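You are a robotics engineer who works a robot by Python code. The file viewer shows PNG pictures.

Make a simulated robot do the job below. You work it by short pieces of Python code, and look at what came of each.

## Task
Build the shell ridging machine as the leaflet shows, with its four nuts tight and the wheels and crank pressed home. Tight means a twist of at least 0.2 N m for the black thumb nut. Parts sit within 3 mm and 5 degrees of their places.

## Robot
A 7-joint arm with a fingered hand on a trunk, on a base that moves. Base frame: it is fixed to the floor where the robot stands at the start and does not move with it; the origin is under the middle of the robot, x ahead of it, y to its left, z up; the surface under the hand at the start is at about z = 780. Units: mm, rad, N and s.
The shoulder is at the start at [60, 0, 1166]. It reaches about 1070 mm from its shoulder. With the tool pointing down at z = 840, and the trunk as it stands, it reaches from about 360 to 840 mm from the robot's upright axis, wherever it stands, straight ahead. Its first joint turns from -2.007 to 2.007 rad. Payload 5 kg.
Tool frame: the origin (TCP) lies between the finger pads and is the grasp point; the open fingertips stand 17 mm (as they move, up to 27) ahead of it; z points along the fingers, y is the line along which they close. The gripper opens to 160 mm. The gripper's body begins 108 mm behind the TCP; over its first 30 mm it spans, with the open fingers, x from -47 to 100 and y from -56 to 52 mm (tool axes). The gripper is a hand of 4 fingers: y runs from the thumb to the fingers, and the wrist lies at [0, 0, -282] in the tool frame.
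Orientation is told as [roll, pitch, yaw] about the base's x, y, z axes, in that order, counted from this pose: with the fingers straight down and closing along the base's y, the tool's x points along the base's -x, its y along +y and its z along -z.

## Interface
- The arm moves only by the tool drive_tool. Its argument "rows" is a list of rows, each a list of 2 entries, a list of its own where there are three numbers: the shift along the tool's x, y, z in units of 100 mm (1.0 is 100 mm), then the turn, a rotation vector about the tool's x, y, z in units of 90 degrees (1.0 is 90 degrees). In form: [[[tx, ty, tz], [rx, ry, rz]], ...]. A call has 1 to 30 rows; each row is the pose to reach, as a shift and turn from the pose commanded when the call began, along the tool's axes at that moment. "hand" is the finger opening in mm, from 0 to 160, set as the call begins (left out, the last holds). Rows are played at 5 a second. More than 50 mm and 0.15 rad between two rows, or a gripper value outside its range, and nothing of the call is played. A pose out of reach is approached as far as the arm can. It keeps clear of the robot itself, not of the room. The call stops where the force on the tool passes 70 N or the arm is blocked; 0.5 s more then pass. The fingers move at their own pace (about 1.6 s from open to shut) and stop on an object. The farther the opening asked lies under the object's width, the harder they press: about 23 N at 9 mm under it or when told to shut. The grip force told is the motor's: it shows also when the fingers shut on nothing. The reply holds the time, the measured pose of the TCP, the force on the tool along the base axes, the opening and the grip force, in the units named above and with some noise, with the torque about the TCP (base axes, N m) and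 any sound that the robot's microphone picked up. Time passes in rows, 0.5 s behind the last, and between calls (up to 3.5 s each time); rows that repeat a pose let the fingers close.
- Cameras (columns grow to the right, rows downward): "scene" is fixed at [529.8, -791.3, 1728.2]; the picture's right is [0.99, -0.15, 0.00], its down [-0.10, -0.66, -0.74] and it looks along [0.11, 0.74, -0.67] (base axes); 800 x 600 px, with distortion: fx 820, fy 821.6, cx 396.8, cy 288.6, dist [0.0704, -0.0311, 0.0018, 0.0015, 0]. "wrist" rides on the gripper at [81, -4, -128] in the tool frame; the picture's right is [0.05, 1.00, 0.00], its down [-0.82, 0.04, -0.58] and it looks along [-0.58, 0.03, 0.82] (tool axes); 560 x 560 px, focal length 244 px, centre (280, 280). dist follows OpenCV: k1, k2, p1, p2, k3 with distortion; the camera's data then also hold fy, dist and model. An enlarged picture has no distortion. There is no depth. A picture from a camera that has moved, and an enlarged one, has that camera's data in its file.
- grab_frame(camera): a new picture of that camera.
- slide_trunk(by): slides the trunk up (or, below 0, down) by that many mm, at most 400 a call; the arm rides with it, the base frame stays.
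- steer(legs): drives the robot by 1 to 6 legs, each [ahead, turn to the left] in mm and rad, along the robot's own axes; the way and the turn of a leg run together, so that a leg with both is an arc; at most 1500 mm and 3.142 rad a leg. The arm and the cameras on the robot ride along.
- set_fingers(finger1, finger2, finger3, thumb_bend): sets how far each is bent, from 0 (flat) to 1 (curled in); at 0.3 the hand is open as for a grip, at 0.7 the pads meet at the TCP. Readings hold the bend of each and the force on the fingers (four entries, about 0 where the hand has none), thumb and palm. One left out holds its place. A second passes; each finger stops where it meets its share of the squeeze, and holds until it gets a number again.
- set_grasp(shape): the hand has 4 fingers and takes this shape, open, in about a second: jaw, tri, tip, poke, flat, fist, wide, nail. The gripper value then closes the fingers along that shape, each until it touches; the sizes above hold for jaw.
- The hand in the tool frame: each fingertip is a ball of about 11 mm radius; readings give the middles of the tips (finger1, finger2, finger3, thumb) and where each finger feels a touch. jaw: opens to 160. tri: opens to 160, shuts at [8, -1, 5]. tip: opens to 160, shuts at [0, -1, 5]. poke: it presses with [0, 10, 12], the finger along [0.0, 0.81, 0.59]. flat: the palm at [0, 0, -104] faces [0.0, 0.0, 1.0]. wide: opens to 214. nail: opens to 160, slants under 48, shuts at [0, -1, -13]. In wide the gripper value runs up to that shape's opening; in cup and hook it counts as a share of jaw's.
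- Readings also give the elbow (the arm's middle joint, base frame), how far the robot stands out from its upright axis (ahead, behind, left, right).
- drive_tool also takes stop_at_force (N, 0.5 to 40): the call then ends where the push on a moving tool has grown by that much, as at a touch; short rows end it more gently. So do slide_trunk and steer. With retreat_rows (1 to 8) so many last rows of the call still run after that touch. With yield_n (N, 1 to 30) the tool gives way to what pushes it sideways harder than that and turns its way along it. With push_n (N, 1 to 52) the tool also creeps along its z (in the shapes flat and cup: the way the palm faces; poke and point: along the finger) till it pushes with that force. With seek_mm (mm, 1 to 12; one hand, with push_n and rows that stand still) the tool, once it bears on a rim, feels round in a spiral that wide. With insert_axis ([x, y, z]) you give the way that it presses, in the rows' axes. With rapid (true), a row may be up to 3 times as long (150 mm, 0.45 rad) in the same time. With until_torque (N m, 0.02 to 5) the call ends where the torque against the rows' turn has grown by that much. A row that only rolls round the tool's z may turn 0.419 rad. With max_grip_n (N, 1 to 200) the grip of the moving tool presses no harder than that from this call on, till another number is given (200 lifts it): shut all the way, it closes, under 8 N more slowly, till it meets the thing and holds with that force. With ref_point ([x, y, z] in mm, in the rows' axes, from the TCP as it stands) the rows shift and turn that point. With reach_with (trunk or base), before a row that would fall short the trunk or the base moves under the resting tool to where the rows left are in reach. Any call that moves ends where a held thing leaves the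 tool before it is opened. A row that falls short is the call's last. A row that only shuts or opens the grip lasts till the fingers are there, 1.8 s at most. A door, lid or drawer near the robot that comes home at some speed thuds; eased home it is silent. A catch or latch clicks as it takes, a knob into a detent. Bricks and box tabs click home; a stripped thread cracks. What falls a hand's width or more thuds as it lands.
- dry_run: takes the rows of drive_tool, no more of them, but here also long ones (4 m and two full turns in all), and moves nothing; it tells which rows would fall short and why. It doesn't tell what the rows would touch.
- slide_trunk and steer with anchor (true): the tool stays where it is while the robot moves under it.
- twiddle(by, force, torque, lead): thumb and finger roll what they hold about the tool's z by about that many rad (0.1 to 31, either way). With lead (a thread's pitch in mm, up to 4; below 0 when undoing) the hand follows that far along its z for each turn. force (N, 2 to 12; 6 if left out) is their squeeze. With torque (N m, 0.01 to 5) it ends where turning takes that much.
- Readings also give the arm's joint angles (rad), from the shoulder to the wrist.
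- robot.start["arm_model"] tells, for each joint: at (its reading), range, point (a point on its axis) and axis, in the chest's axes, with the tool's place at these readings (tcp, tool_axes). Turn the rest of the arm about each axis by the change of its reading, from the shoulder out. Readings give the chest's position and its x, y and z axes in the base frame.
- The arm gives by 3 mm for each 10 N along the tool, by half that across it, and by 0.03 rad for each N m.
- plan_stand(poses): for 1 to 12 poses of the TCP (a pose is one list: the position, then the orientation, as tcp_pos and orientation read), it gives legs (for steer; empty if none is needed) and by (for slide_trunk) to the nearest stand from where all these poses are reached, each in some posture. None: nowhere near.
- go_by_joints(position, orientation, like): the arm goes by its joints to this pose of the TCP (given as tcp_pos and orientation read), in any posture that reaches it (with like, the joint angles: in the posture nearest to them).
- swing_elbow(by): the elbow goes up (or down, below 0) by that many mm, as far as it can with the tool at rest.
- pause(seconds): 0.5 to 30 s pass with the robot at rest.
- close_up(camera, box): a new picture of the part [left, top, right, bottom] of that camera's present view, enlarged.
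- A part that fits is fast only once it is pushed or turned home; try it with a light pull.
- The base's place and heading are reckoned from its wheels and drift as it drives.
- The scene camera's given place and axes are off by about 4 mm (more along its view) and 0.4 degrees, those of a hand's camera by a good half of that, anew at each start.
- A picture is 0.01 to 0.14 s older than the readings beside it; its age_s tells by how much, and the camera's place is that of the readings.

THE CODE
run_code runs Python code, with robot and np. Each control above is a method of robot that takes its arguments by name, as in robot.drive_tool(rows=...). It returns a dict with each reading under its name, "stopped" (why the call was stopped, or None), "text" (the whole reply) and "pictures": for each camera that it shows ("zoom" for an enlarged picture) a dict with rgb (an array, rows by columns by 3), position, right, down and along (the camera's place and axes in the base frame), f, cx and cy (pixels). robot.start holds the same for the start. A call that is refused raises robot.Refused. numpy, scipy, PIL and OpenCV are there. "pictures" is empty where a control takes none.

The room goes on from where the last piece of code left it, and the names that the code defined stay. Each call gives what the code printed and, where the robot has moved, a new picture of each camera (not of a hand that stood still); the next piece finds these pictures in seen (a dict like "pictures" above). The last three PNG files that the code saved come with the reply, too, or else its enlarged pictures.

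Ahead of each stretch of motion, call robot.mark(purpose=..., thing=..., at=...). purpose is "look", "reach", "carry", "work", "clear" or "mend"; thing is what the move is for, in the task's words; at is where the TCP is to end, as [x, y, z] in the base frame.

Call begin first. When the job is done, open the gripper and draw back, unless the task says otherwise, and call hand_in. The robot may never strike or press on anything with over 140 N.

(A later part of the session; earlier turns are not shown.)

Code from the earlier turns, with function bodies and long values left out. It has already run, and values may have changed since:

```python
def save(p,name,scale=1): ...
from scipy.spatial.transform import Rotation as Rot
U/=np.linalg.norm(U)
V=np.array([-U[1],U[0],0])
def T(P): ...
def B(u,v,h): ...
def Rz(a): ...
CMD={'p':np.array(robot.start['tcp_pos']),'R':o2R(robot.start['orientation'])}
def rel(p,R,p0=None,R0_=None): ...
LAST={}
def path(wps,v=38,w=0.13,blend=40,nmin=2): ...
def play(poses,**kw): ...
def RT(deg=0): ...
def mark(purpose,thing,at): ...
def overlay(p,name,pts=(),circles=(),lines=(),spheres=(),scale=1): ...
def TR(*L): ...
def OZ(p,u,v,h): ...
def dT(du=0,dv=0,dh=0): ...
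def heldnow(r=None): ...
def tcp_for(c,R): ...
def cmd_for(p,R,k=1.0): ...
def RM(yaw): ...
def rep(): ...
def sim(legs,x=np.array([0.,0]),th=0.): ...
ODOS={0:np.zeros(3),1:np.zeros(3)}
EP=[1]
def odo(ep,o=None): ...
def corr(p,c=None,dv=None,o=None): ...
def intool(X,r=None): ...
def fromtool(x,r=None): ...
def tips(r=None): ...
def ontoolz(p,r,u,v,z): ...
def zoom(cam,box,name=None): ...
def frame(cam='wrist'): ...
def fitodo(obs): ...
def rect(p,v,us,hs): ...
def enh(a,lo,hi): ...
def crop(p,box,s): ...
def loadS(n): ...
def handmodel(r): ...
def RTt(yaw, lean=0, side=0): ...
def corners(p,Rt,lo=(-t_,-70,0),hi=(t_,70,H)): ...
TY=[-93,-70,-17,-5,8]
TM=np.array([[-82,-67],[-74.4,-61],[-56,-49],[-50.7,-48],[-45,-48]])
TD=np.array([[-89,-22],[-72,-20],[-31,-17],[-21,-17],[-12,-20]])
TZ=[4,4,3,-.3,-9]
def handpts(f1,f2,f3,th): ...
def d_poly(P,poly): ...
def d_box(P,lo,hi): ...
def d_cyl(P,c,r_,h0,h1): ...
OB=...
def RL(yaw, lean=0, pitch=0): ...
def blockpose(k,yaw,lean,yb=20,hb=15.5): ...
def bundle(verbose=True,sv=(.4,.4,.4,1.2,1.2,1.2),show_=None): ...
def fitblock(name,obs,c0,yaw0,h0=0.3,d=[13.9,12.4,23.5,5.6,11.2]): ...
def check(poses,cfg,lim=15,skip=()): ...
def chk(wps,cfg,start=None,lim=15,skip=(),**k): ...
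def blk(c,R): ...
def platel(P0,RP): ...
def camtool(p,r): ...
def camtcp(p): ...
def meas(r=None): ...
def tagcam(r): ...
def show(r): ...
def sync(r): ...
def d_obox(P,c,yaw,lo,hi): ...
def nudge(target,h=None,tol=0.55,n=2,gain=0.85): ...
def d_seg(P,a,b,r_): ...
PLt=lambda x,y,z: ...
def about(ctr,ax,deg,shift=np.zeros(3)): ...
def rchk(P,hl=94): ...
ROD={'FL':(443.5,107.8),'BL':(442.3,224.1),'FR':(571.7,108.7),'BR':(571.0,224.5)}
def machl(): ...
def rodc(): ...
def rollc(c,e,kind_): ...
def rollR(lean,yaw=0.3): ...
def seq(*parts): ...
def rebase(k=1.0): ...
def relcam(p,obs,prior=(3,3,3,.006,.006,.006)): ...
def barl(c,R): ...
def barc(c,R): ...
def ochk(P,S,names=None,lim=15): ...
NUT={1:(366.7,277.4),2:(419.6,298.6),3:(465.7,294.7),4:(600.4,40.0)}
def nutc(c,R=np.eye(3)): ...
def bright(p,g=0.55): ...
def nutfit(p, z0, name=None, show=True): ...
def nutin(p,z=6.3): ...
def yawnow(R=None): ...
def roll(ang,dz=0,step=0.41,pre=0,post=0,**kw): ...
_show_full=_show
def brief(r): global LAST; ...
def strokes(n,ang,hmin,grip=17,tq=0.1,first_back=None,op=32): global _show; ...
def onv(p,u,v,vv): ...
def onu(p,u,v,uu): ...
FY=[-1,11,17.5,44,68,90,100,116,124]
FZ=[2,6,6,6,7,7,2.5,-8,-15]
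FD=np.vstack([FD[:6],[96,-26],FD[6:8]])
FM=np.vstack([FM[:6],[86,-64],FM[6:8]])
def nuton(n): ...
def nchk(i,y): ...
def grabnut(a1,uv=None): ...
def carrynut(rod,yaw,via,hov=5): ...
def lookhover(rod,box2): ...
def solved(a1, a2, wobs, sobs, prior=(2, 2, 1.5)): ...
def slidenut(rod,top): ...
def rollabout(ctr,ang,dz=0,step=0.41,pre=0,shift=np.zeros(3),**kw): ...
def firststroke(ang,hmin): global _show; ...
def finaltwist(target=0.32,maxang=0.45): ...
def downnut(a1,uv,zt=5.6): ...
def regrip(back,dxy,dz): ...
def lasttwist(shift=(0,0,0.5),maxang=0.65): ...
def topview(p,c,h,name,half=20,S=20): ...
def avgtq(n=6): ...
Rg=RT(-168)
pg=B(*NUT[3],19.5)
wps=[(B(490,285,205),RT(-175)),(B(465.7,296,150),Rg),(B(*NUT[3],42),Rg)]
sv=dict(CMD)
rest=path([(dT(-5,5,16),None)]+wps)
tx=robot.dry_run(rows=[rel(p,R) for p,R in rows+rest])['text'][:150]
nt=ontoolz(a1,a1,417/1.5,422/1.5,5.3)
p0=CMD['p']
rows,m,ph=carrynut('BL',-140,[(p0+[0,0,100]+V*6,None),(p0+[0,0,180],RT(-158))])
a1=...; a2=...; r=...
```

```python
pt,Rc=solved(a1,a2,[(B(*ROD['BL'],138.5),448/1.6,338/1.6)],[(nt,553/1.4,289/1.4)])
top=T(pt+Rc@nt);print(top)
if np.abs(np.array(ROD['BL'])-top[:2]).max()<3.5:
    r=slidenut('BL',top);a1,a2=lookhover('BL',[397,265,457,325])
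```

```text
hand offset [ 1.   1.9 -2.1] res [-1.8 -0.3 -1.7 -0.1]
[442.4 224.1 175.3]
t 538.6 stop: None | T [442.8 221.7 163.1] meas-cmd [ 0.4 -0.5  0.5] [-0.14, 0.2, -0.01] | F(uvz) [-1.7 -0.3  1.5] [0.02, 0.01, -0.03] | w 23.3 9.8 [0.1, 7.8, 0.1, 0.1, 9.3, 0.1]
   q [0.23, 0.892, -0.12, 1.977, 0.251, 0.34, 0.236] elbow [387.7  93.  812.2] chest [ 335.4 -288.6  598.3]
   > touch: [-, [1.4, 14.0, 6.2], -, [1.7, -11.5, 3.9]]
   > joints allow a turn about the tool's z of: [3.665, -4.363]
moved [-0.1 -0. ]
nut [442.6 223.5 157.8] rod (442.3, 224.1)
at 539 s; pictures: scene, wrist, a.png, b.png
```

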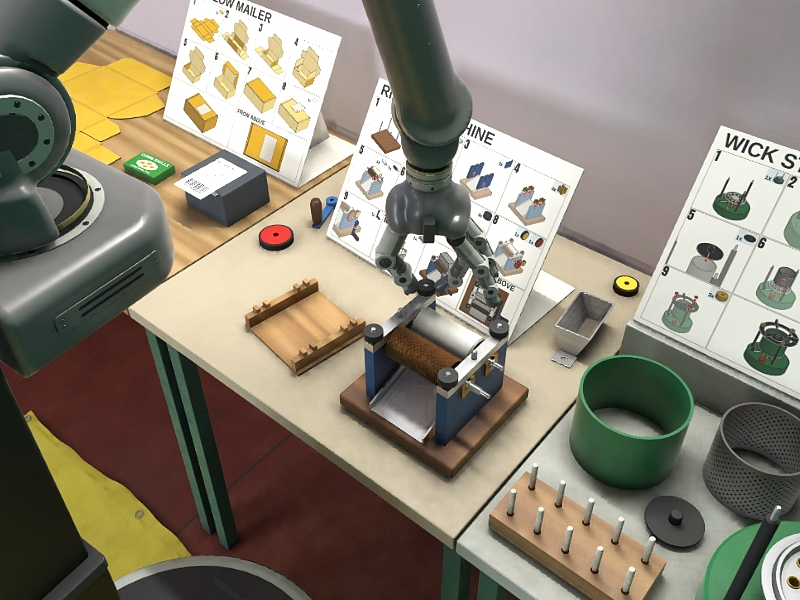

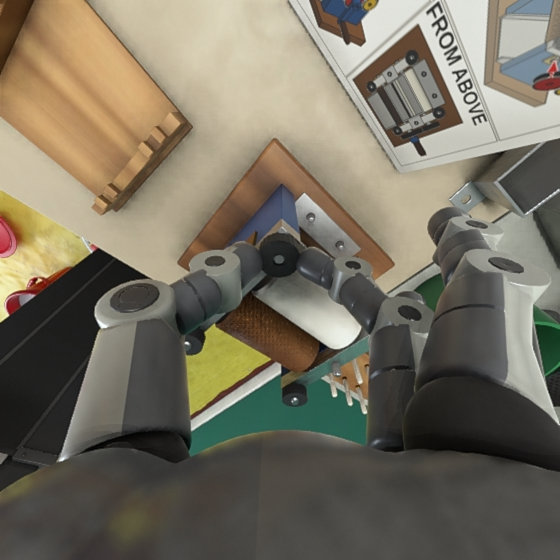

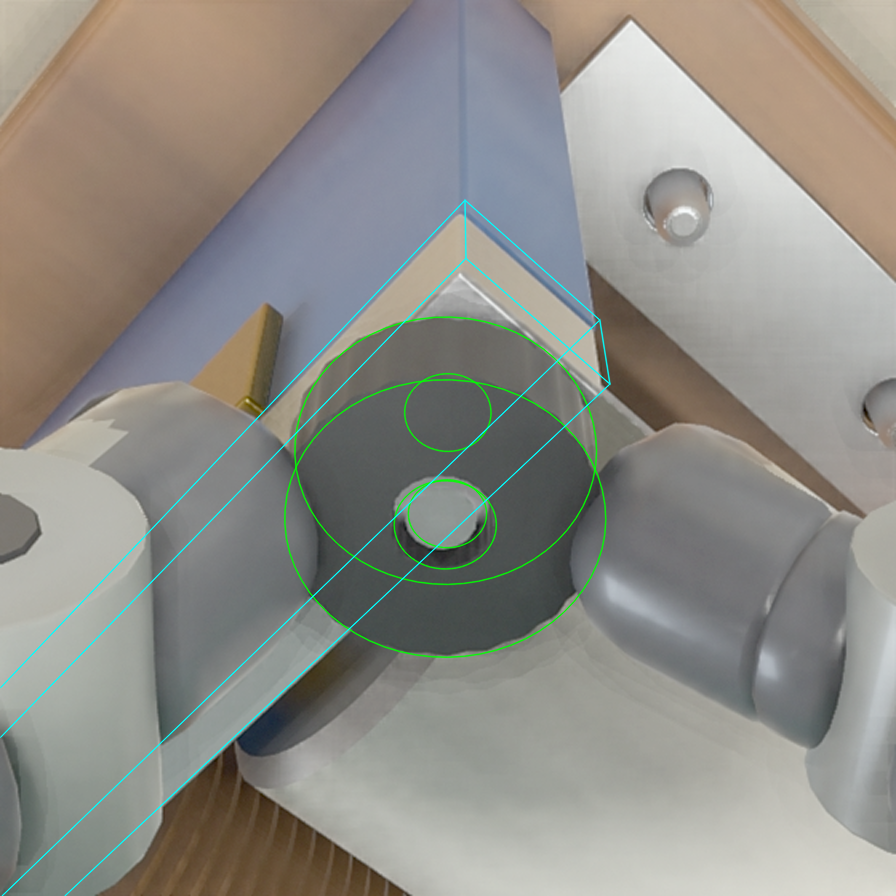

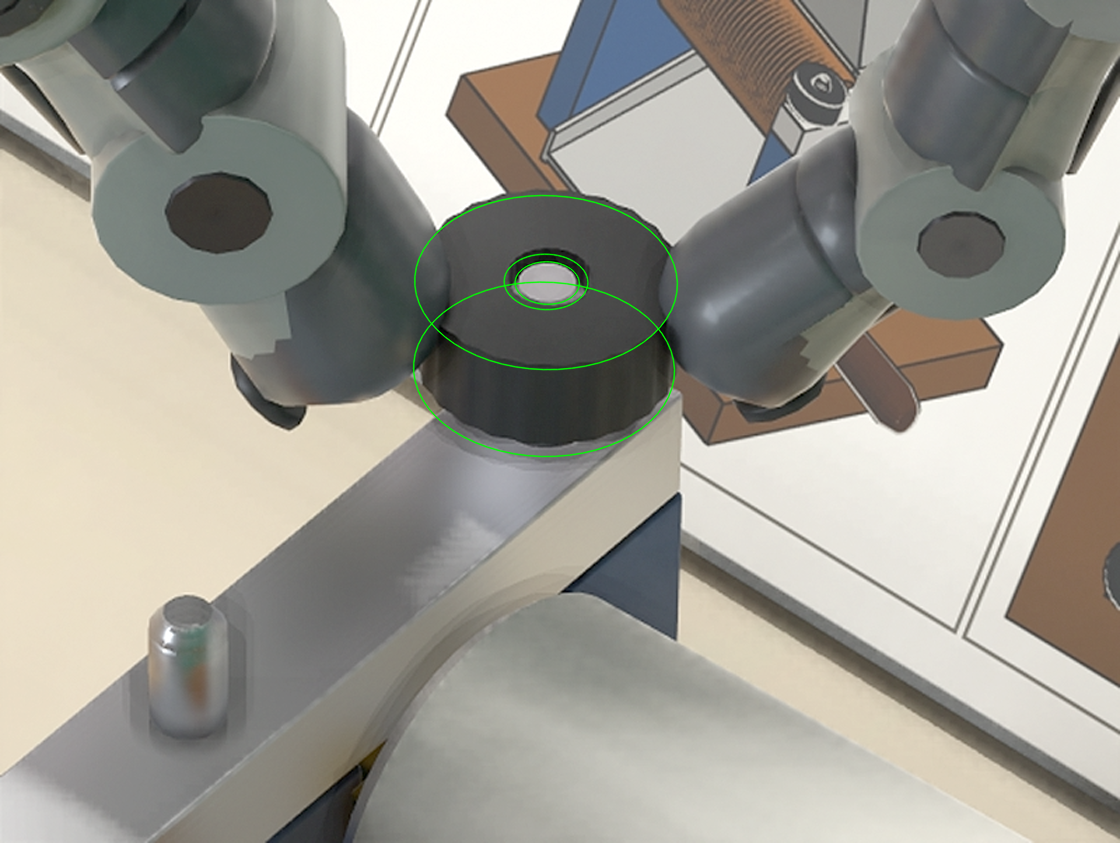

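```python
mark('work','black thumb nut',B(*ROD['BL'],160))
_show=brief;r=play([(CMD['p']+CMD['R']@np.array([2.0,0.4,0.3]),CMD['R'])],hand=32,max_grip_n=200);_show=_show_full
r=strokes(7,3.25,159.7,grip=18)
if not r['stopped']:
    _show=brief;r=roll(-3.25,0,hand=32,max_grip_n=200);_show=_show_full
    r=roll(3.25,0,step=0.2,pre=1,hand=18,until_torque=0.1)
a1=zoom('wrist',[220,190,340,310]);save(bright(a1),'a.png',1.6)
a2=zoom('scene',[397,265,457,325]);overlay(bright(a2,.7),'b.png',circles=nutc(B(*ROD['BL'],147.6))+rodc(),scale=1.4);print(yawnow())
```

```text
0 t 544.4 h 161.6 w 22.8 g 11.5 F [ 1.1  0.9 -0.7] Fb [0.  0.8 0.4] tz 0.05 touch [[-1.0, 12.6, 6.2], [1.5, -13.0, 4.3]] J7 0.269 None 
1 t 549.6 h 161.0 w 22.4 g 11.7 F [ 1.  -0.6 -0.3] Fb [-0.3 -0.2 -0.6] tz 0.02 touch [[-0.9, 13.8, 6.4], [2.3, -12.8, 3.7]] J7 0.279 None 
2 t 554.6 h 160.3 w 23.3 g 13.6 F [ 1.4  0.5 -0.5] Fb [-0.9  0.  -0.1] tz 0.03 touch [[-1.4, 13.1, 5.4], [0.8, -12.5, 2.1]] J7 0.298 None 
3 t 559.7 h 159.7 w 23.0 g 12.2 F [ 0.2  1.9 -0.2] Fb [-0.2  0.1 -0.7] tz 0.04 touch [[1.3, 13.0, 5.4], [-2.2, -14.6, 2.9]] J7 0.307 None 
4 t 564.8 h 159.7 w 23.6 g 14.7 F [ 1.6  1.2 -0.2] Fb [ 0.5 -0.  -0.5] tz -0.02 touch [[-1.7, 13.4, 5.1], [0.8, -13.5, 3.7]] J7 0.314 None 
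5 t 570.1 h 159.7 w 23.8 g 15.0 F [ 3.5  0.2 -0.5] Fb [0.3 0.3 0.2] tz 0.05 touch [[-1.7, 13.4, 6.2], [1.1, -13.3, 3.9]] J7 0.326 None 
6 t 575.6 h 161.1 w 22.5 g 12.3 F [-0.4  2.2 -0.9] Fb [ 0.2  0.1 -0.1] tz 0.21 touch [[-2.2, 12.6, 6.7], [1.1, -14.2, 6.1]] J7 0.281 stopped in row 10: the torque grew by the amount asked; the commanded pose is now the measured one 
-136.43214817672015
at 576 s; pictures: scene, wrist, a.png, b.png
```

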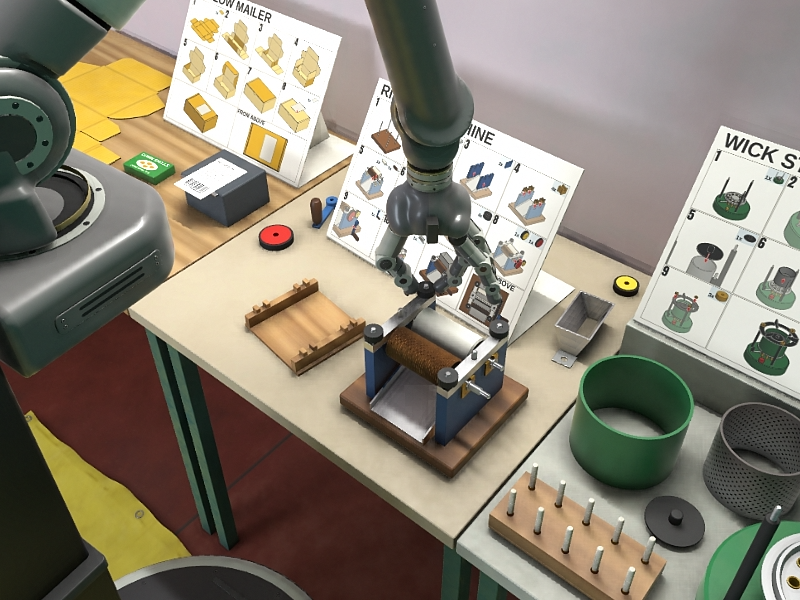

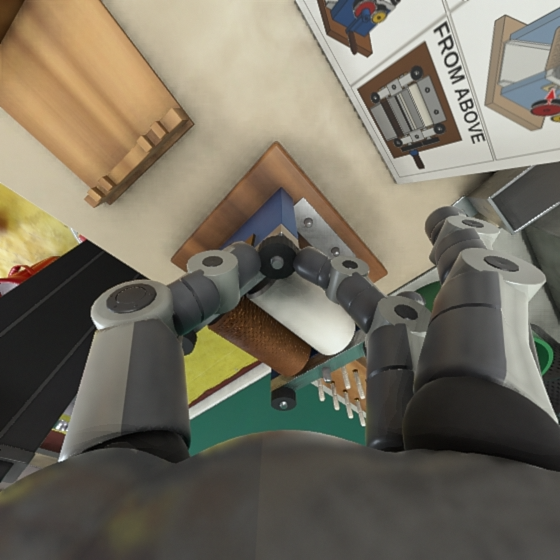

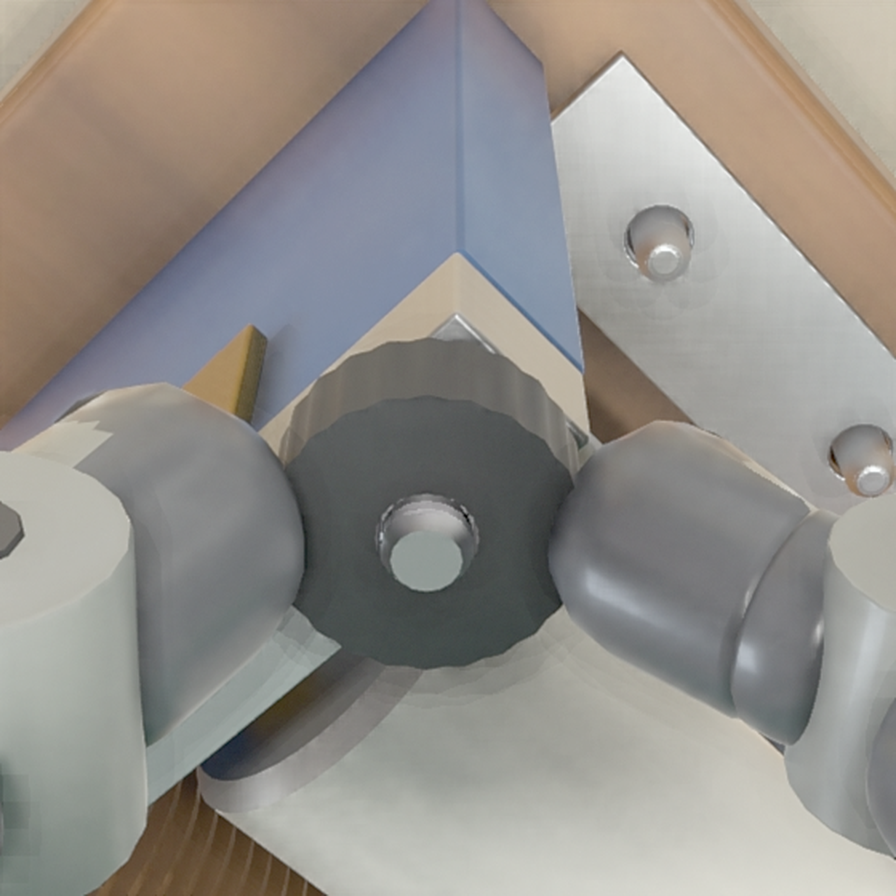

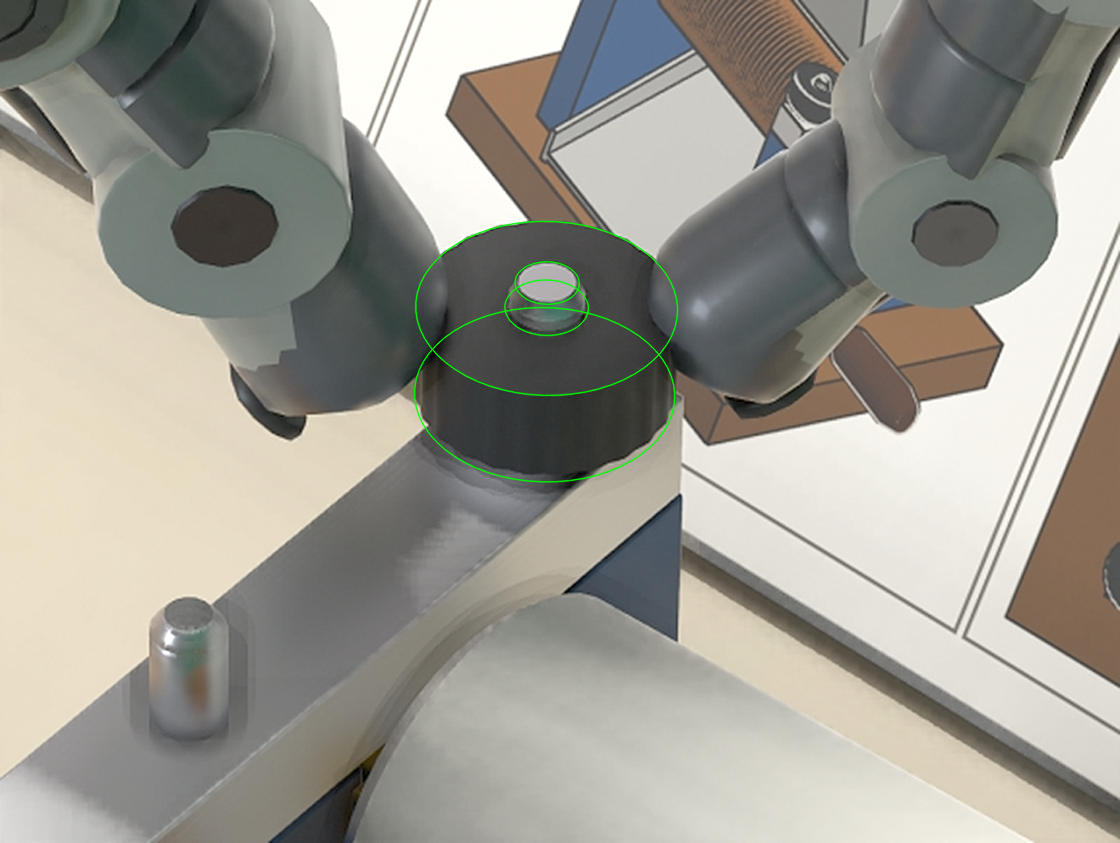

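```python
import inspect
pa=zoom('wrist',[245,220,315,290]);topview(pa,ROD['BL'],153.7,'a.png')
mark('work','thumb nut back left',CMD['p'])
r=roll(0.14,0,step=0.035,pre=1,hand=8,until_torque=0.11)
print(r['ft_torque'],r['force'],r['stopped'],yawnow())
pb=zoom('wrist',[245,220,315,290]);topview(pb,ROD['BL'],153.7,'b.png')
```

```text
t 577.9 stop: None | T [442.  223.4 160.9] meas-cmd [ 0.1 -0.4 -0.1] [0.22, 0.26, 0.3] | F(uvz) [-2.7  1.3  2.5] [-0.02, 0.08, 0.31] | w 23.1 22.7 [0.0, 20.5, 0.0, 0.0, 21.8, 0.1]
   q [0.255, 0.895, -0.091, 1.972, 0.199, 0.33, 0.36] elbow [394.9  90.5 806.3] chest [ 335.3 -288.3  598.4]
   > touch: [-, [0.1, 12.9, 6.5], -, [-0.7, -14.0, 6.2]]
   > joints allow a turn about the tool's z of: [3.665, -4.363]
[0.05, 0.07, 0.31] [-0.8, 2.9, 2.5] None -144.45360089211857
at 578 s; pictures: scene, wrist, a.png, b.png
```

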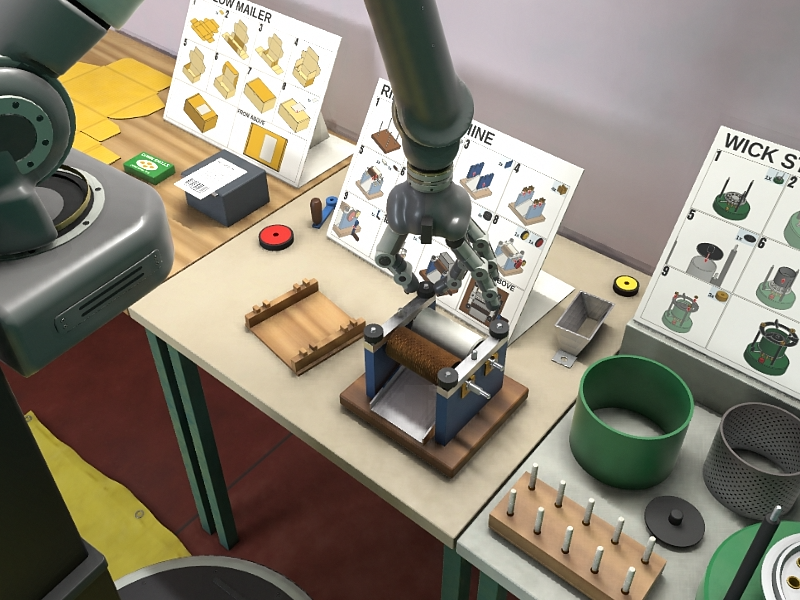

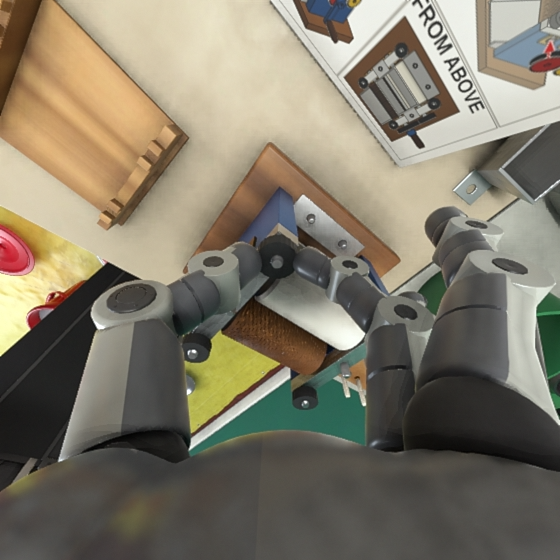

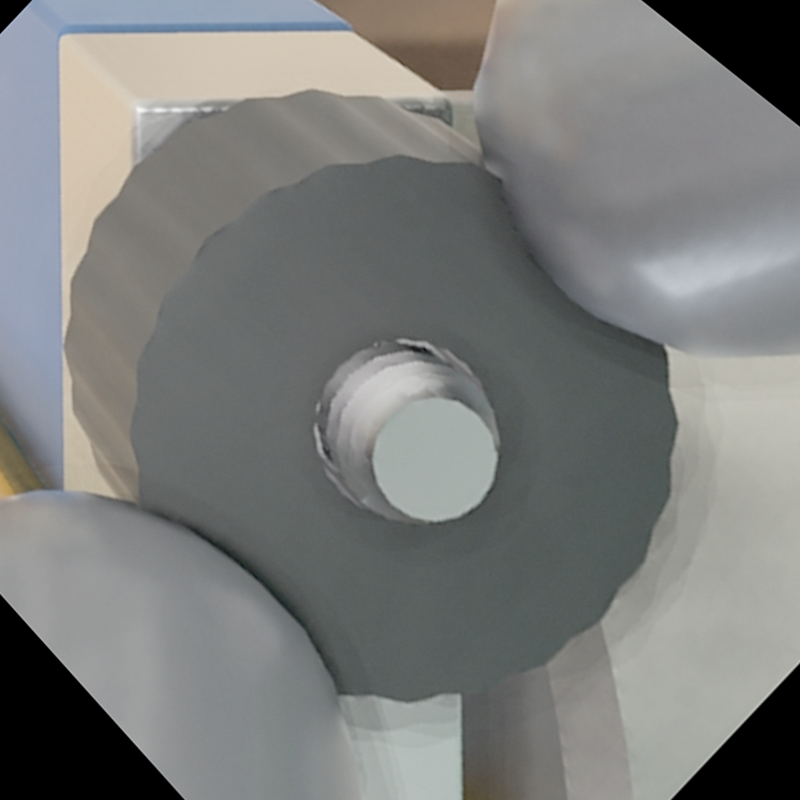

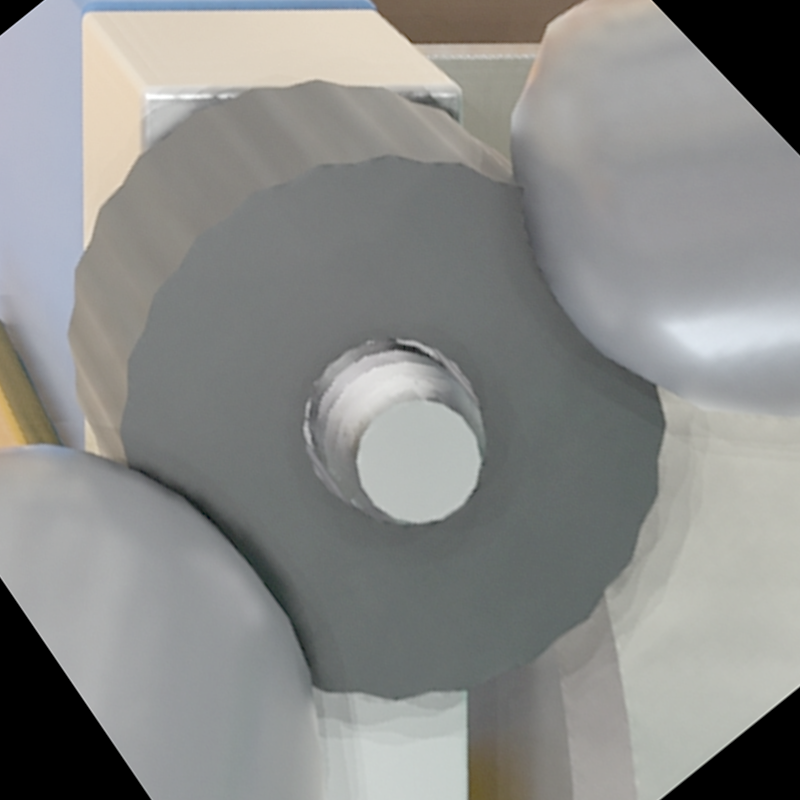

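```python
nuton('BL')
p1=zoom('wrist',[330,0,510,180],'l1.png')
p2=zoom('scene',[480,225,545,290],'l2.png')
p3=zoom('scene',[560,255,660,375],'l3.png')
```

```text
at 578 s; pictures: l1.png, l2.png, l3.png
```

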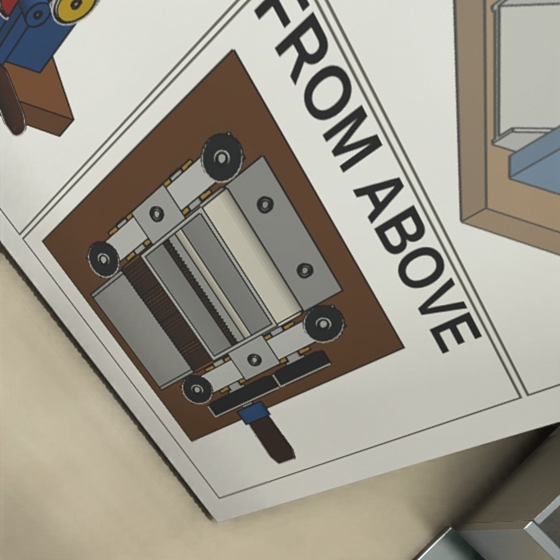

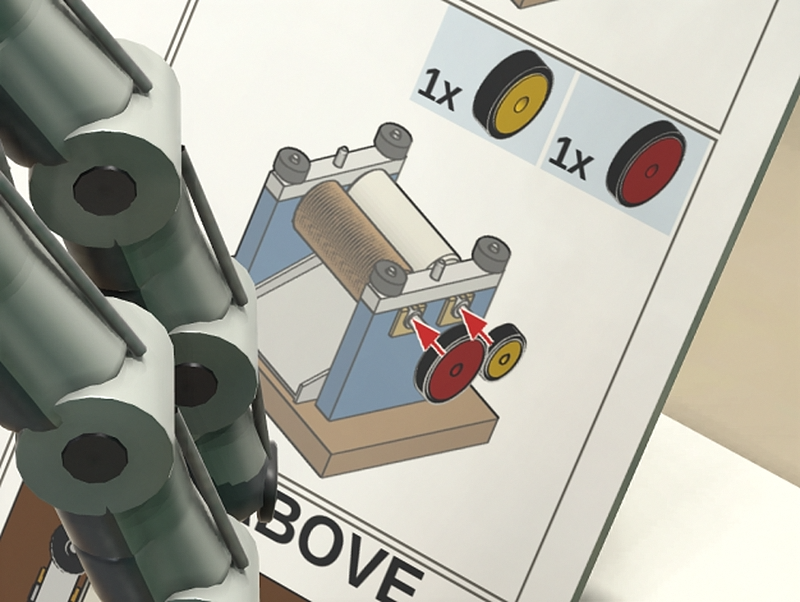

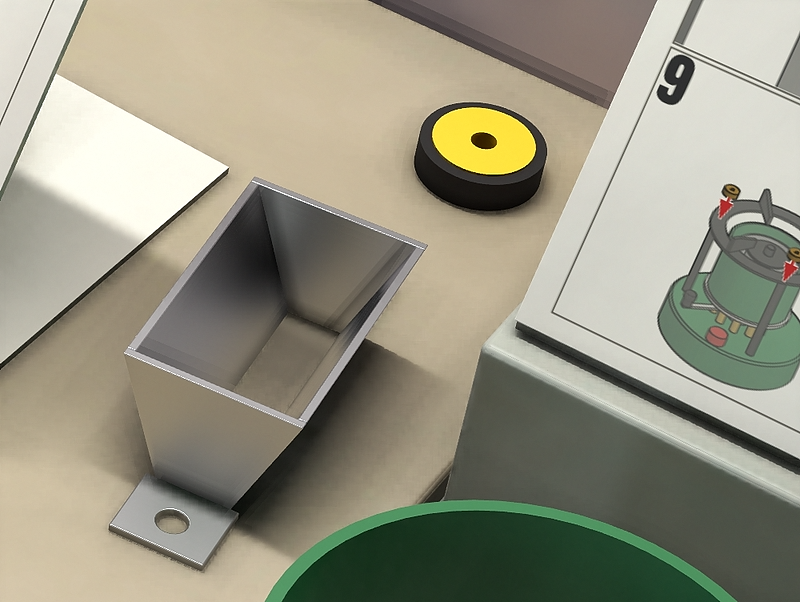

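```python
am=robot.start['arm_model']
print(FY,FZ,FD,FM,TY,TZ,TD,TM,sep='\n');print(list(LAST.keys()))
from scipy.optimize import least_squares
A0=np.array(am['at']);AP=np.array(am['point']);AX=np.array(am['axis']);AX/=np.linalg.norm(AX,axis=1)[:,None];RNG=np.array(am['range'])
def fk(q,chest=None,head=0.789):
    chest=np.array([244.6,-168.9,1378.3]) if chest is None else chest
    R=np.eye(3);t=np.zeros(3);J=[]
    for i in range(7):
        J.append(R@AP[i]+t)
        Ri=Rot.from_rotvec(AX[i]*(q[i]-A0[i])).as_matrix()
        t=t+R@(AP[i]-Ri@AP[i]);R=R@Ri
    C=Rz(head)
    return chest+C@(R@np.array(am['tcp'])+t),C@R@np.array(am['tool_axes']).T,[chest+C@j for j in J]
qn=np.array([0.255, 0.895, -0.091, 1.972, 0.199, 0.33, 0.36])
p,R,J=fk(qn);print(p,CMD['p'],Rot.from_matrix(R.T@CMD['R']).as_rotvec(),[T(j).round() for j in J])
def ik(p,R,q0,chest=None,head=0.789,w=0.02):
    def res(q):
        a,b,_=fk(q,chest,head);return np.r_[(a-p)/100,Rot.from_matrix(b@R.T).as_rotvec()*2,w*(q-q0)]
    s=least_squares(res,np.clip(q0,RNG[:,0]+1e-3,RNG[:,1]-1e-3),bounds=(RNG[:,0],RNG[:,1]));return s.x,np.linalg.norm(s.fun[:6])*100
def ikpath(poses,q0,chest=None,every=3,pr=True):
    q=q0.copy();Q=[]
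    for i,(p,R) in enumerate(poses):
        q,e=ik(p,R,q,chest);Q.append(q)
        if pr and (i%every==0 or i==len(poses)-1):
            J=fk(q,chest)[2];print(T(p).round(),q.round(2),'e%.1f'%e,'elb',T(J[3]).round(),'wr',T(J[5]).round())
    return Q
H=np.array([0,0,1.])
def RP(alpha,phi):  # place pose: tool alpha off the shaft axis, leaning phi from up toward the front, camera on the lean side
    a,f=np.radians(alpha),np.radians(phi);d=H*np.cos(f)-V*np.sin(f)
    z=-(np.cos(a)*U+np.sin(a)*d);x=-np.sin(a)*U+np.cos(a)*d
    return np.column_stack([x,np.cross(z,x),z])
print(T(seen['scene']['position']))
z1=zoom('scene',[560,380,800,600],'z1.png');z2=zoom('scene',[590,250,720,380],'z2.png')
```

```text
[-1, 11, 17.5, 44, 68, 90, 100, 116, 124]
[2, 6, 6, 6, 7, 7, 2.5, -8, -15]
[[ 23.   -7. ]
 [ 32.   -9. ]
 [ 36.5 -10.3]
 [ 57.  -16. ]
 [ 74.7 -21. ]
 [ 89.  -22. ]
 [ 96.  -26. ]
 [108.  -34. ]
 [110.  -38. ]]
[[ 46.  -47. ]
 [ 51.  -47.5]
 [ 53.  -48. ]
 [ 66.  -52. ]
 [ 76.3 -57. ]
 [ 84.  -62. ]
 [ 86.  -64. ]
 [ 90.  -69. ]
 [ 89.  -70. ]]
[-93, -70, -17, -5, 8]
[4, 4, 3, -0.3, -9]
[[-89 -22]
 [-72 -20]
 [-31 -17]
 [-21 -17]
 [-12 -20]]
[[-82.  -67. ]
 [-74.4 -61. ]
 [-56.  -49. ]
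 [-50.7 -48. ]
 [-45.  -48. ]]
['stopped', 'text', 'time_s', 'tcp_pos', 'orientation', 'force', 'ft_torque', 'gripper_width', 'gripper_force', 'shape', 'bend', 'finger forces', 'fingertips', 'touch', 'joint angles', 'elbow', "joints allow a turn about the tool's z of", 'trunk travel left (down, up)', 'robot x, y, heading', 'stands out', 'chest position', 'chest axes', 'pictures', 'ep', 'cam']
[710.4  82.4 939.5] [700.8  86.6 941.1] [-0. -0. -0.] [array([ 331., -228.,  496.]), array([ 331., -228.,  596.]), array([ 348., -139.,  669.]), array([394.,  92., 808.]), array([418., 161., 698.]), array([453., 227., 441.]), array([453., 228., 371.])]
[ 992.2 -481.2  948.2]
at 578 s; pictures: z1.png, z2.png
```

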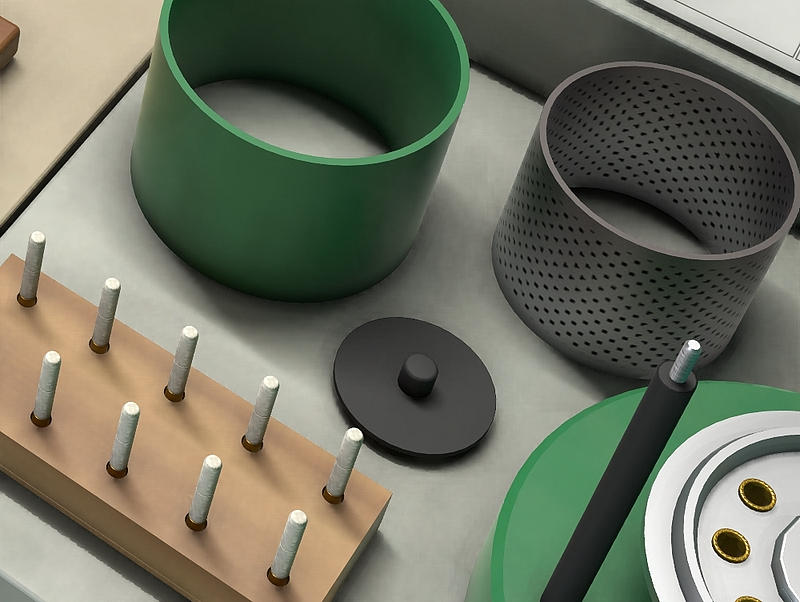

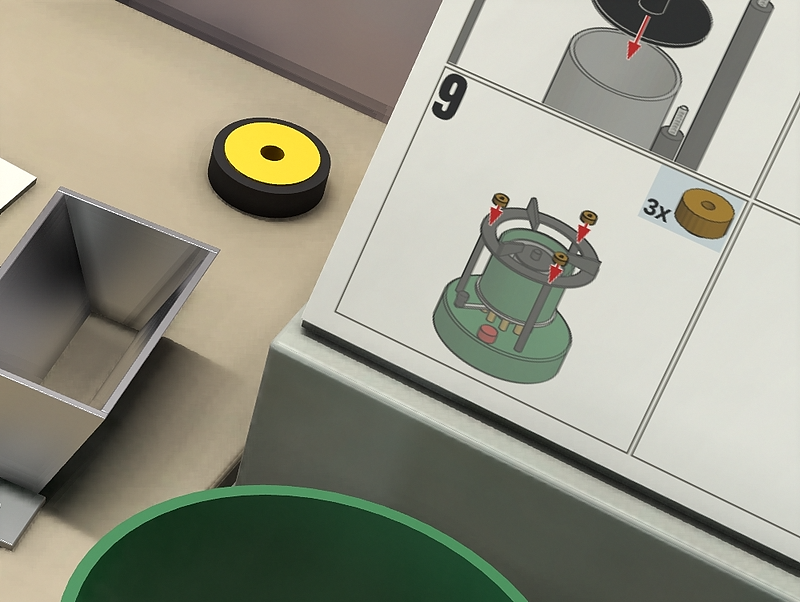

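```python
print(ODOS)
for h in (150,200,250,300): print(h,OZ(z1,692,345,h).round(),OZ(z1,565,600,h-100).round())
for h in (0,40,60,80): print('green base',h,OZ(z1,500,520,h).round(),OZ(z1,700,382,h).round())
print('wicks',OZ(z1,37,235,70).round(),OZ(z1,354,432,70).round(),OZ(z1,52,355,70).round(),OZ(z1,297,514,70).round())
print('mesh',OZ(z1,541,130,110).round(),OZ(z1,798,200,110).round())
for h in (80,100,110,120): print('ledge',h,OZ(z2,272,345,h).round(),OZ(z2,302,325,h).round())
print('ledge foot',OZ(z2,240,485,0).round(),'foot plate',OZ(p3,228,171,2).round(),OZ(p3,60,75,2).round(),OZ(p3,0,365,2).round())
print('wheel',OZ(z2,272,152,13.4).round(1),OZ(p3,483,140,13.4).round(1))
w1=zoom('wrist',[380,100,560,280],'z3.png')
```

```text
{0: array([0., 0., 0.]), 1: array([-11.2,   2.1,   7.9]), 2: array([-9.6,  5.2,  8.5])}
150 [965. 192. 150.] [969. 122.  50.]
200 [966. 150. 200.] [970.  89. 100.]
250 [968. 108. 250.] [971.  55. 150.]
300 [969.  66. 300.] [973.  22. 200.]
green base 0 [929. 173.   0.] [971. 301.   0.]
green base 40 [932. 146.  40.] [971. 268.  40.]
green base 60 [933. 132.  60.] [972. 252.  60.]
green base 80 [935. 118.  80.] [972. 235.  80.]
wicks [706. 122.  70.] [868. 123.  70.] [747.  72.  70.] [868.  73.  70.]
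mesh [865. 295. 110.] [970. 331. 110.]
ledge 80 [674. 416.  80.] [677. 431.  80.]
ledge 100 [681. 396. 100.] [684. 410. 100.]
ledge 110 [685. 385. 110.] [688. 399. 110.]
ledge 120 [689. 375. 120.] [691. 389. 120.]
ledge foot [670. 431.   0.] foot plate [536. 518.   2.] [465. 524.   2.] [529. 389.   2.]
wheel [599.9 575.9  13.4] [599.9 575.5  13.4]
at 578 s; pictures: z3.png
```

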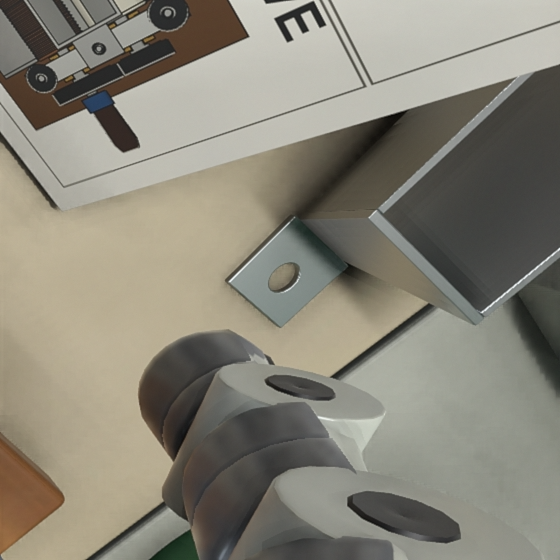

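```python
OB['ledge']=lambda P:d_box(P,(672,412,0),(1100,646,82))
OB['wleaf']=lambda P:d_box(P,(676,428,80),(1100,646,350))
OB['srod']=lambda P:d_box(P,(955,50,0),(980,200,300))
OB['mesh']=lambda P:d_cyl(P,(917,313),58,0,115)
OB['foot']=lambda P:d_box(P,(110,340,0),(538,526,2))
Qo,do=odo(2)
def chest_now(r=None):
    r=r or LAST;Q,d=odo(EP[0]);return Q@np.array(r['chest position'])+d
HEAD=0.789+np.arctan2(Qo[1,0],Qo[0,0])
def fk(q,chest=None,head=None):
    chest=chest_now() if chest is None else chest;head=HEAD if head is None else head
    R=np.eye(3);t=np.zeros(3);J=[]
    for i in range(7):
        J.append(R@AP[i]+t)
        Ri=Rot.from_rotvec(AX[i]*(q[i]-A0[i])).as_matrix()
        t=t+R@(AP[i]-Ri@AP[i]);R=R@Ri
    C=Rz(head)
    return chest+C@(R@np.array(am['tcp'])+t),C@R@np.array(am['tool_axes']).T,[chest+C@j for j in J]
def ik(p,R,q0,chest=None,head=None,w=0.02):
    def res(q):
        a,b,_=fk(q,chest,head);return np.r_[(a-p)/100,Rot.from_matrix(b@R.T).as_rotvec()*2,w*(q-q0)]
    s=least_squares(res,np.clip(q0,RNG[:,0]+1e-3,RNG[:,1]-1e-3),bounds=(RNG[:,0],RNG[:,1]));return s.x,np.linalg.norm(s.fun[:6])*100
print(T(fk(qn)[0]),T(CMD['p']),T(chest_now()))
def pathfrom(start,wps,**k):
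    sv=dict(CMD);CMD['p'],CMD['R']=start;ps=path(wps,**k);CMD.update(sv);return ps
ch=chest_now()-H*100
RY=RL(0,0,30)
P1=path([(B(442,224,230),None),(B(560,330,340),RL(-60,0,10)),(B(606,575,320),RY),(B(600,575,18),RY)])
Q1=ikpath(P1,qn,ch,every=4)
print('to place')
P2=pathfrom(P1[-1],[(B(606,575,320),RY),(B(660,300,260),RL(20,0,40)),(B(640,193,116.5),RP(30,45)),(B(600,193,116.5),RP(30,45))])
Q2=ikpath(P2,Q1[-1],ch,every=3)
```

```text
[441.3 224.7 159.6] [441.9 223.8 161.1] [ 329.7 -292.6  598.4]
[442. 224. 172.] [ 0.2  0.6 -0.2  2.   0.1  0.6  0.4] e0.0 elb [359.  26. 785.] wr [443. 224. 454.]
[464. 244. 251.] [ 0.2  0.5 -0.2  2.  -0.1  0.8  0.1] e0.0 elb [357. -13. 815.] wr [455. 245. 532.]
[505. 280. 288.] [ 0.3  0.5 -0.1  1.8 -0.3  0.9 -0.3] e0.0 elb [374. -15. 815.] wr [478. 276. 569.]
[545. 317. 325.] [ 0.4  0.5 -0.   1.7 -0.4  0.9 -0.8] e0.0 elb [395. -18. 813.] wr [505. 299. 604.]
[574. 402. 334.] [ 0.5  0.6  0.1  1.5 -0.4  0.8 -1.3] e0.0 elb [427.   4. 788.] wr [530. 339. 605.]
[595. 516. 325.] [ 0.6  0.8  0.3  1.2 -0.4  0.8 -1.8] e0.0 elb [482.  41. 724.] wr [573. 397. 579.]
[604. 575. 241.] [ 0.7  1.1  0.4  1.  -0.5  0.7 -2.1] e0.0 elb [518.  77. 631.] wr [604. 434. 485.]
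[601. 575.  92.] [ 0.7  1.4  0.4  0.9 -0.5  0.5 -2. ] e0.0 elb [522. 101. 533.] wr [601. 434. 336.]
[600. 575.  18.] [ 0.6  1.6  0.4  0.7 -0.5  0.5 -2.1] e0.0 elb [513. 106. 464.] wr [600. 434. 262.]
to place
[600. 575.  29.] [ 0.6  1.5  0.4  0.7 -0.5  0.5 -2.1] e0.0 elb [515. 106. 476.] wr [600. 434. 273.]
[602. 575. 131.] [ 0.7  1.3  0.4  0.9 -0.5  0.6 -2. ] e0.0 elb [522.  96. 562.] wr [602. 434. 375.]
[604. 575. 243.] [ 0.7  1.1  0.4  1.  -0.5  0.7 -2.1] e0.0 elb [518.  77. 632.] wr [604. 434. 487.]
[616. 523. 309.] [ 0.9  0.9  0.6  1.2 -0.4  0.7 -2.2] e0.0 elb [542.  19. 698.] wr [627. 374. 548.]
[638. 415. 285.] [ 1.2  0.9  0.8  1.6 -0.4  0.5 -2.4] e0.0 elb [607. -79. 716.] wr [673. 253. 513.]
[657. 308. 257.] [ 1.6  1.   1.   1.8 -0.4  0.5 -2.7] e0.0 elb [ 660. -189.  688.] wr [717. 138. 473.]
[656. 279. 232.] [ 1.6  1.   0.9  1.7 -0.3  0.7 -2.6] e0.0 elb [ 667. -177.  672.] wr [757. 142. 456.]
[652. 258. 203.] [ 1.5  1.1  0.8  1.6 -0.3  1.  -2.5] e0.0 elb [ 678. -157.  640.] wr [798. 147. 417.]
[648. 236. 174.] [ 1.5  1.2  0.7  1.4 -0.3  1.3 -2.4] e0.0 elb [ 690. -141.  595.] wr [836. 142. 361.]
[644. 214. 145.] [ 1.4  1.4  0.7  1.2 -0.3  1.5 -2.3] e0.0 elb [ 698. -132.  541.] wr [867. 124. 292.]
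[635. 198. 123.] [ 1.4  1.5  0.6  1.1 -0.2  1.7 -2.2] e0.0 elb [ 700. -131.  490.] wr [879.  98. 223.]
[600. 193. 116.] [ 1.5  1.5  0.6  1.3 -0.2  1.6 -2.2] e0.0 elb [ 702. -139.  502.] wr [844.  93. 216.]
at 578 s; pictures: none, as the robot has not moved
```

```python
za=zoom('scene',[440,340,640,560],'z1.png');zb=zoom('scene',[600,100,800,350],'z2.png');zc=zoom('scene',[610,270,640,300],'z3.png')
```

```text
at 578 s; pictures: z1.png, z2.png, z3.png
```

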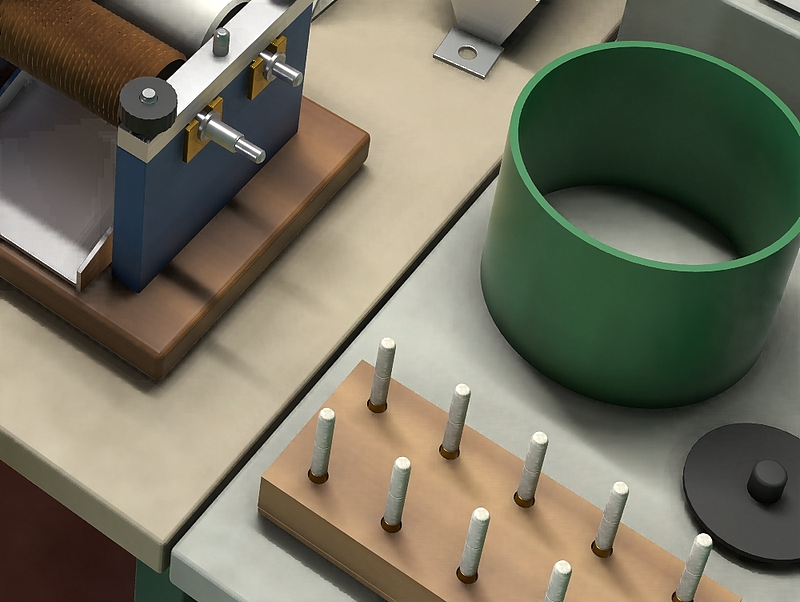

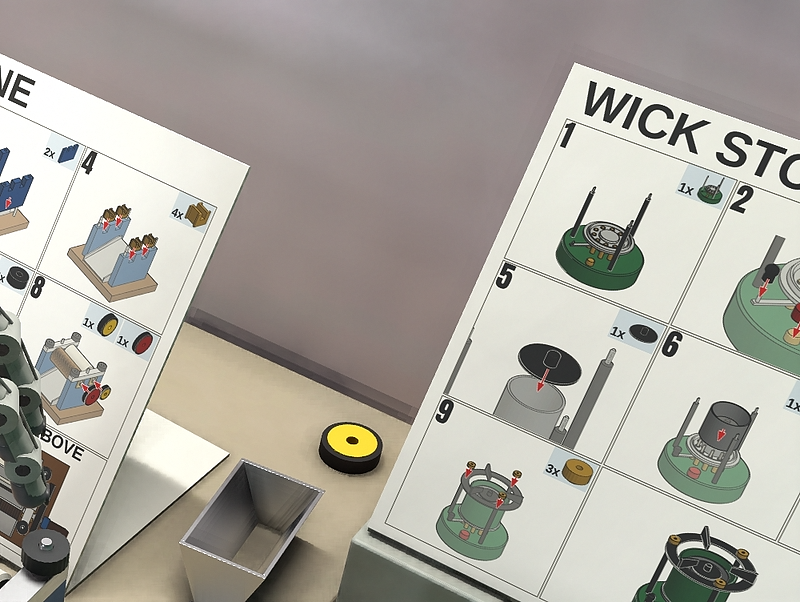

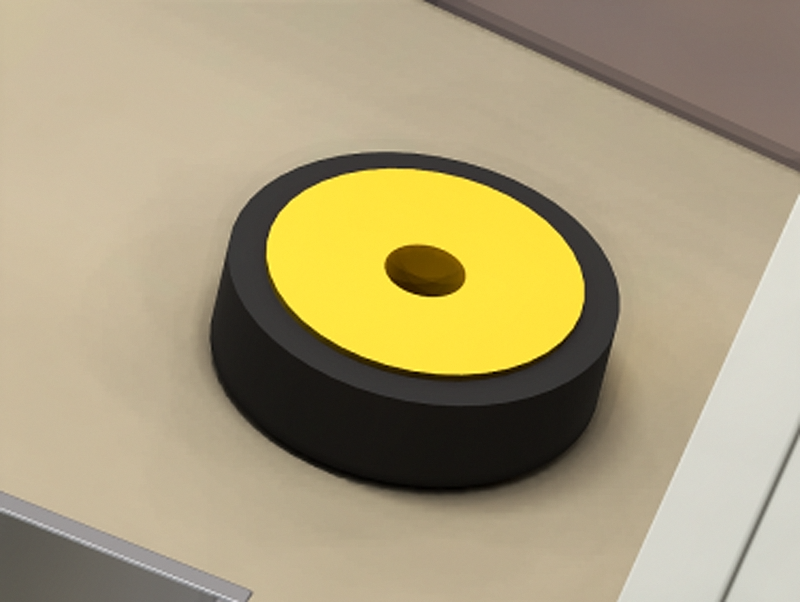

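```python
print('table edge',OZ(za,165,540,0).round(1),OZ(za,500,158,0).round(1));print('nb edge',OZ(za,173,552,0).round(1),OZ(za,497,178,0).round(1))
for hb in (60,70,80,90):
    b=OZ(zb,368,528,hb);t=OZ(zb,575,63,hb+264.5);print(hb,b.round(),t.round(),np.linalg.norm(t-b).round(),'ledge',OZ(zb,352,541,hb-2).round())
print('my leaflet',OZ(zb,249,166,264.5).round(),'wall',OZ(zb,190,322,0).round(),OZ(zb,410,423,0).round())
def edgepts(p,c,mask_fn,rmin,rmax,angs):
    im=np.asarray(p['rgb']).astype(np.float32);g=mask_fn(im);out=[]
    from scipy.ndimage import map_coordinates,gaussian_filter
    g=gaussian_filter(g,1.0)
    for a in angs:
        t=np.arange(rmin(a) if callable(rmin) else rmin,rmax(a) if callable(rmax) else rmax,0.25)
        x=c[0]+t*np.cos(a);y=c[1]+t*np.sin(a);s=map_coordinates(g,[y,x],order=1);d=np.abs(np.gradient(s));i=d.argmax()
        lo,hi=max(0,i-10),min(len(t),i+11);w=d[lo:hi]**2;tt=(t[lo:hi]*w).sum()/w.sum()
        out.append((c[0]+tt*np.cos(a),c[1]+tt*np.sin(a)))
    return np.array(out)
def circfit(P):
    A=np.c_[2*P,np.ones(len(P))];s=np.linalg.lstsq(A,(P**2).sum(1),rcond=None)[0];c=s[:2];r=np.sqrt(s[2]+c@c);return c,r,np.std(np.linalg.norm(P-c,axis=1))
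ye=lambda im:im[...,0]-im[...,2]
E=edgepts(zc,(425,271),ye,70,190,np.linspace(0,2*np.pi,48,endpoint=False))
print('disc',circfit(np.array([OZ(zc,u,v,13.7)[:2] for u,v in E])))
E=edgepts(zc,(425,271),ye,10,60,np.linspace(0,2*np.pi,48,endpoint=False))
print('hole',circfit(np.array([OZ(zc,u,v,13.7)[:2] for u,v in E])))
tp=[(229,262),(243,205),(300,165),(385,152),(480,166),(560,206),(610,262),(619,305),(596,358),(530,396),(455,405),(360,392),(280,350)]
print('tyre',circfit(np.array([OZ(zc,u,v,12.7)[:2] for u,v in tp])))
bt=[(211,340),(232,400),(290,452),(360,479),(440,488),(520,475),(575,440)]
for h in (0,0.7,1.5): print('tyre bottom',h,circfit(np.array([OZ(zc,u,v,h)[:2] for u,v in bt])))
```

```text
table edge [666.4   7.8   0. ] [663.5 311.1   0. ]
nb edge [673.1   5.2   0. ] [669.7 297.8   0. ]
60 [669. 453.  60.] [665. 614. 324.] 309.0 ledge [666. 438.  58.]
70 [673. 443.  70.] [671. 596. 334.] 306.0 ledge [670. 428.  68.]
80 [676. 432.  80.] [676. 578. 344.] 302.0 ledge [674. 418.  78.]
90 [680. 422.  90.] [681. 561. 354.] 299.0 ledge [677. 407.  88.]
my leaflet [533. 478. 264.] wall [432. 633.   0.] [617. 634.   0.]
disc (array([600.3, 575.1]), np.float64(17.228962497474253), np.float64(0.029824284853598646))
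hole (array([600.4, 575.1]), np.float64(4.338534925622669), np.float64(0.01818687827639686))
tyre (array([600.3, 575. ]), np.float64(21.297507924225023), np.float64(0.20322926338327701))
tyre bottom 0 (array([600.3, 574.9]), np.float64(20.78925625130556), np.float64(0.1541252577382448))
tyre bottom 0.7 (array([600.5, 574.1]), np.float64(20.773854263337), np.float64(0.1540110720580159))
tyre bottom 1.5 (array([600.9, 573.2]), np.float64(20.75625199135849), np.float64(0.1538805741377309))
at 578 s; pictures: none, as the robot has not moved
```

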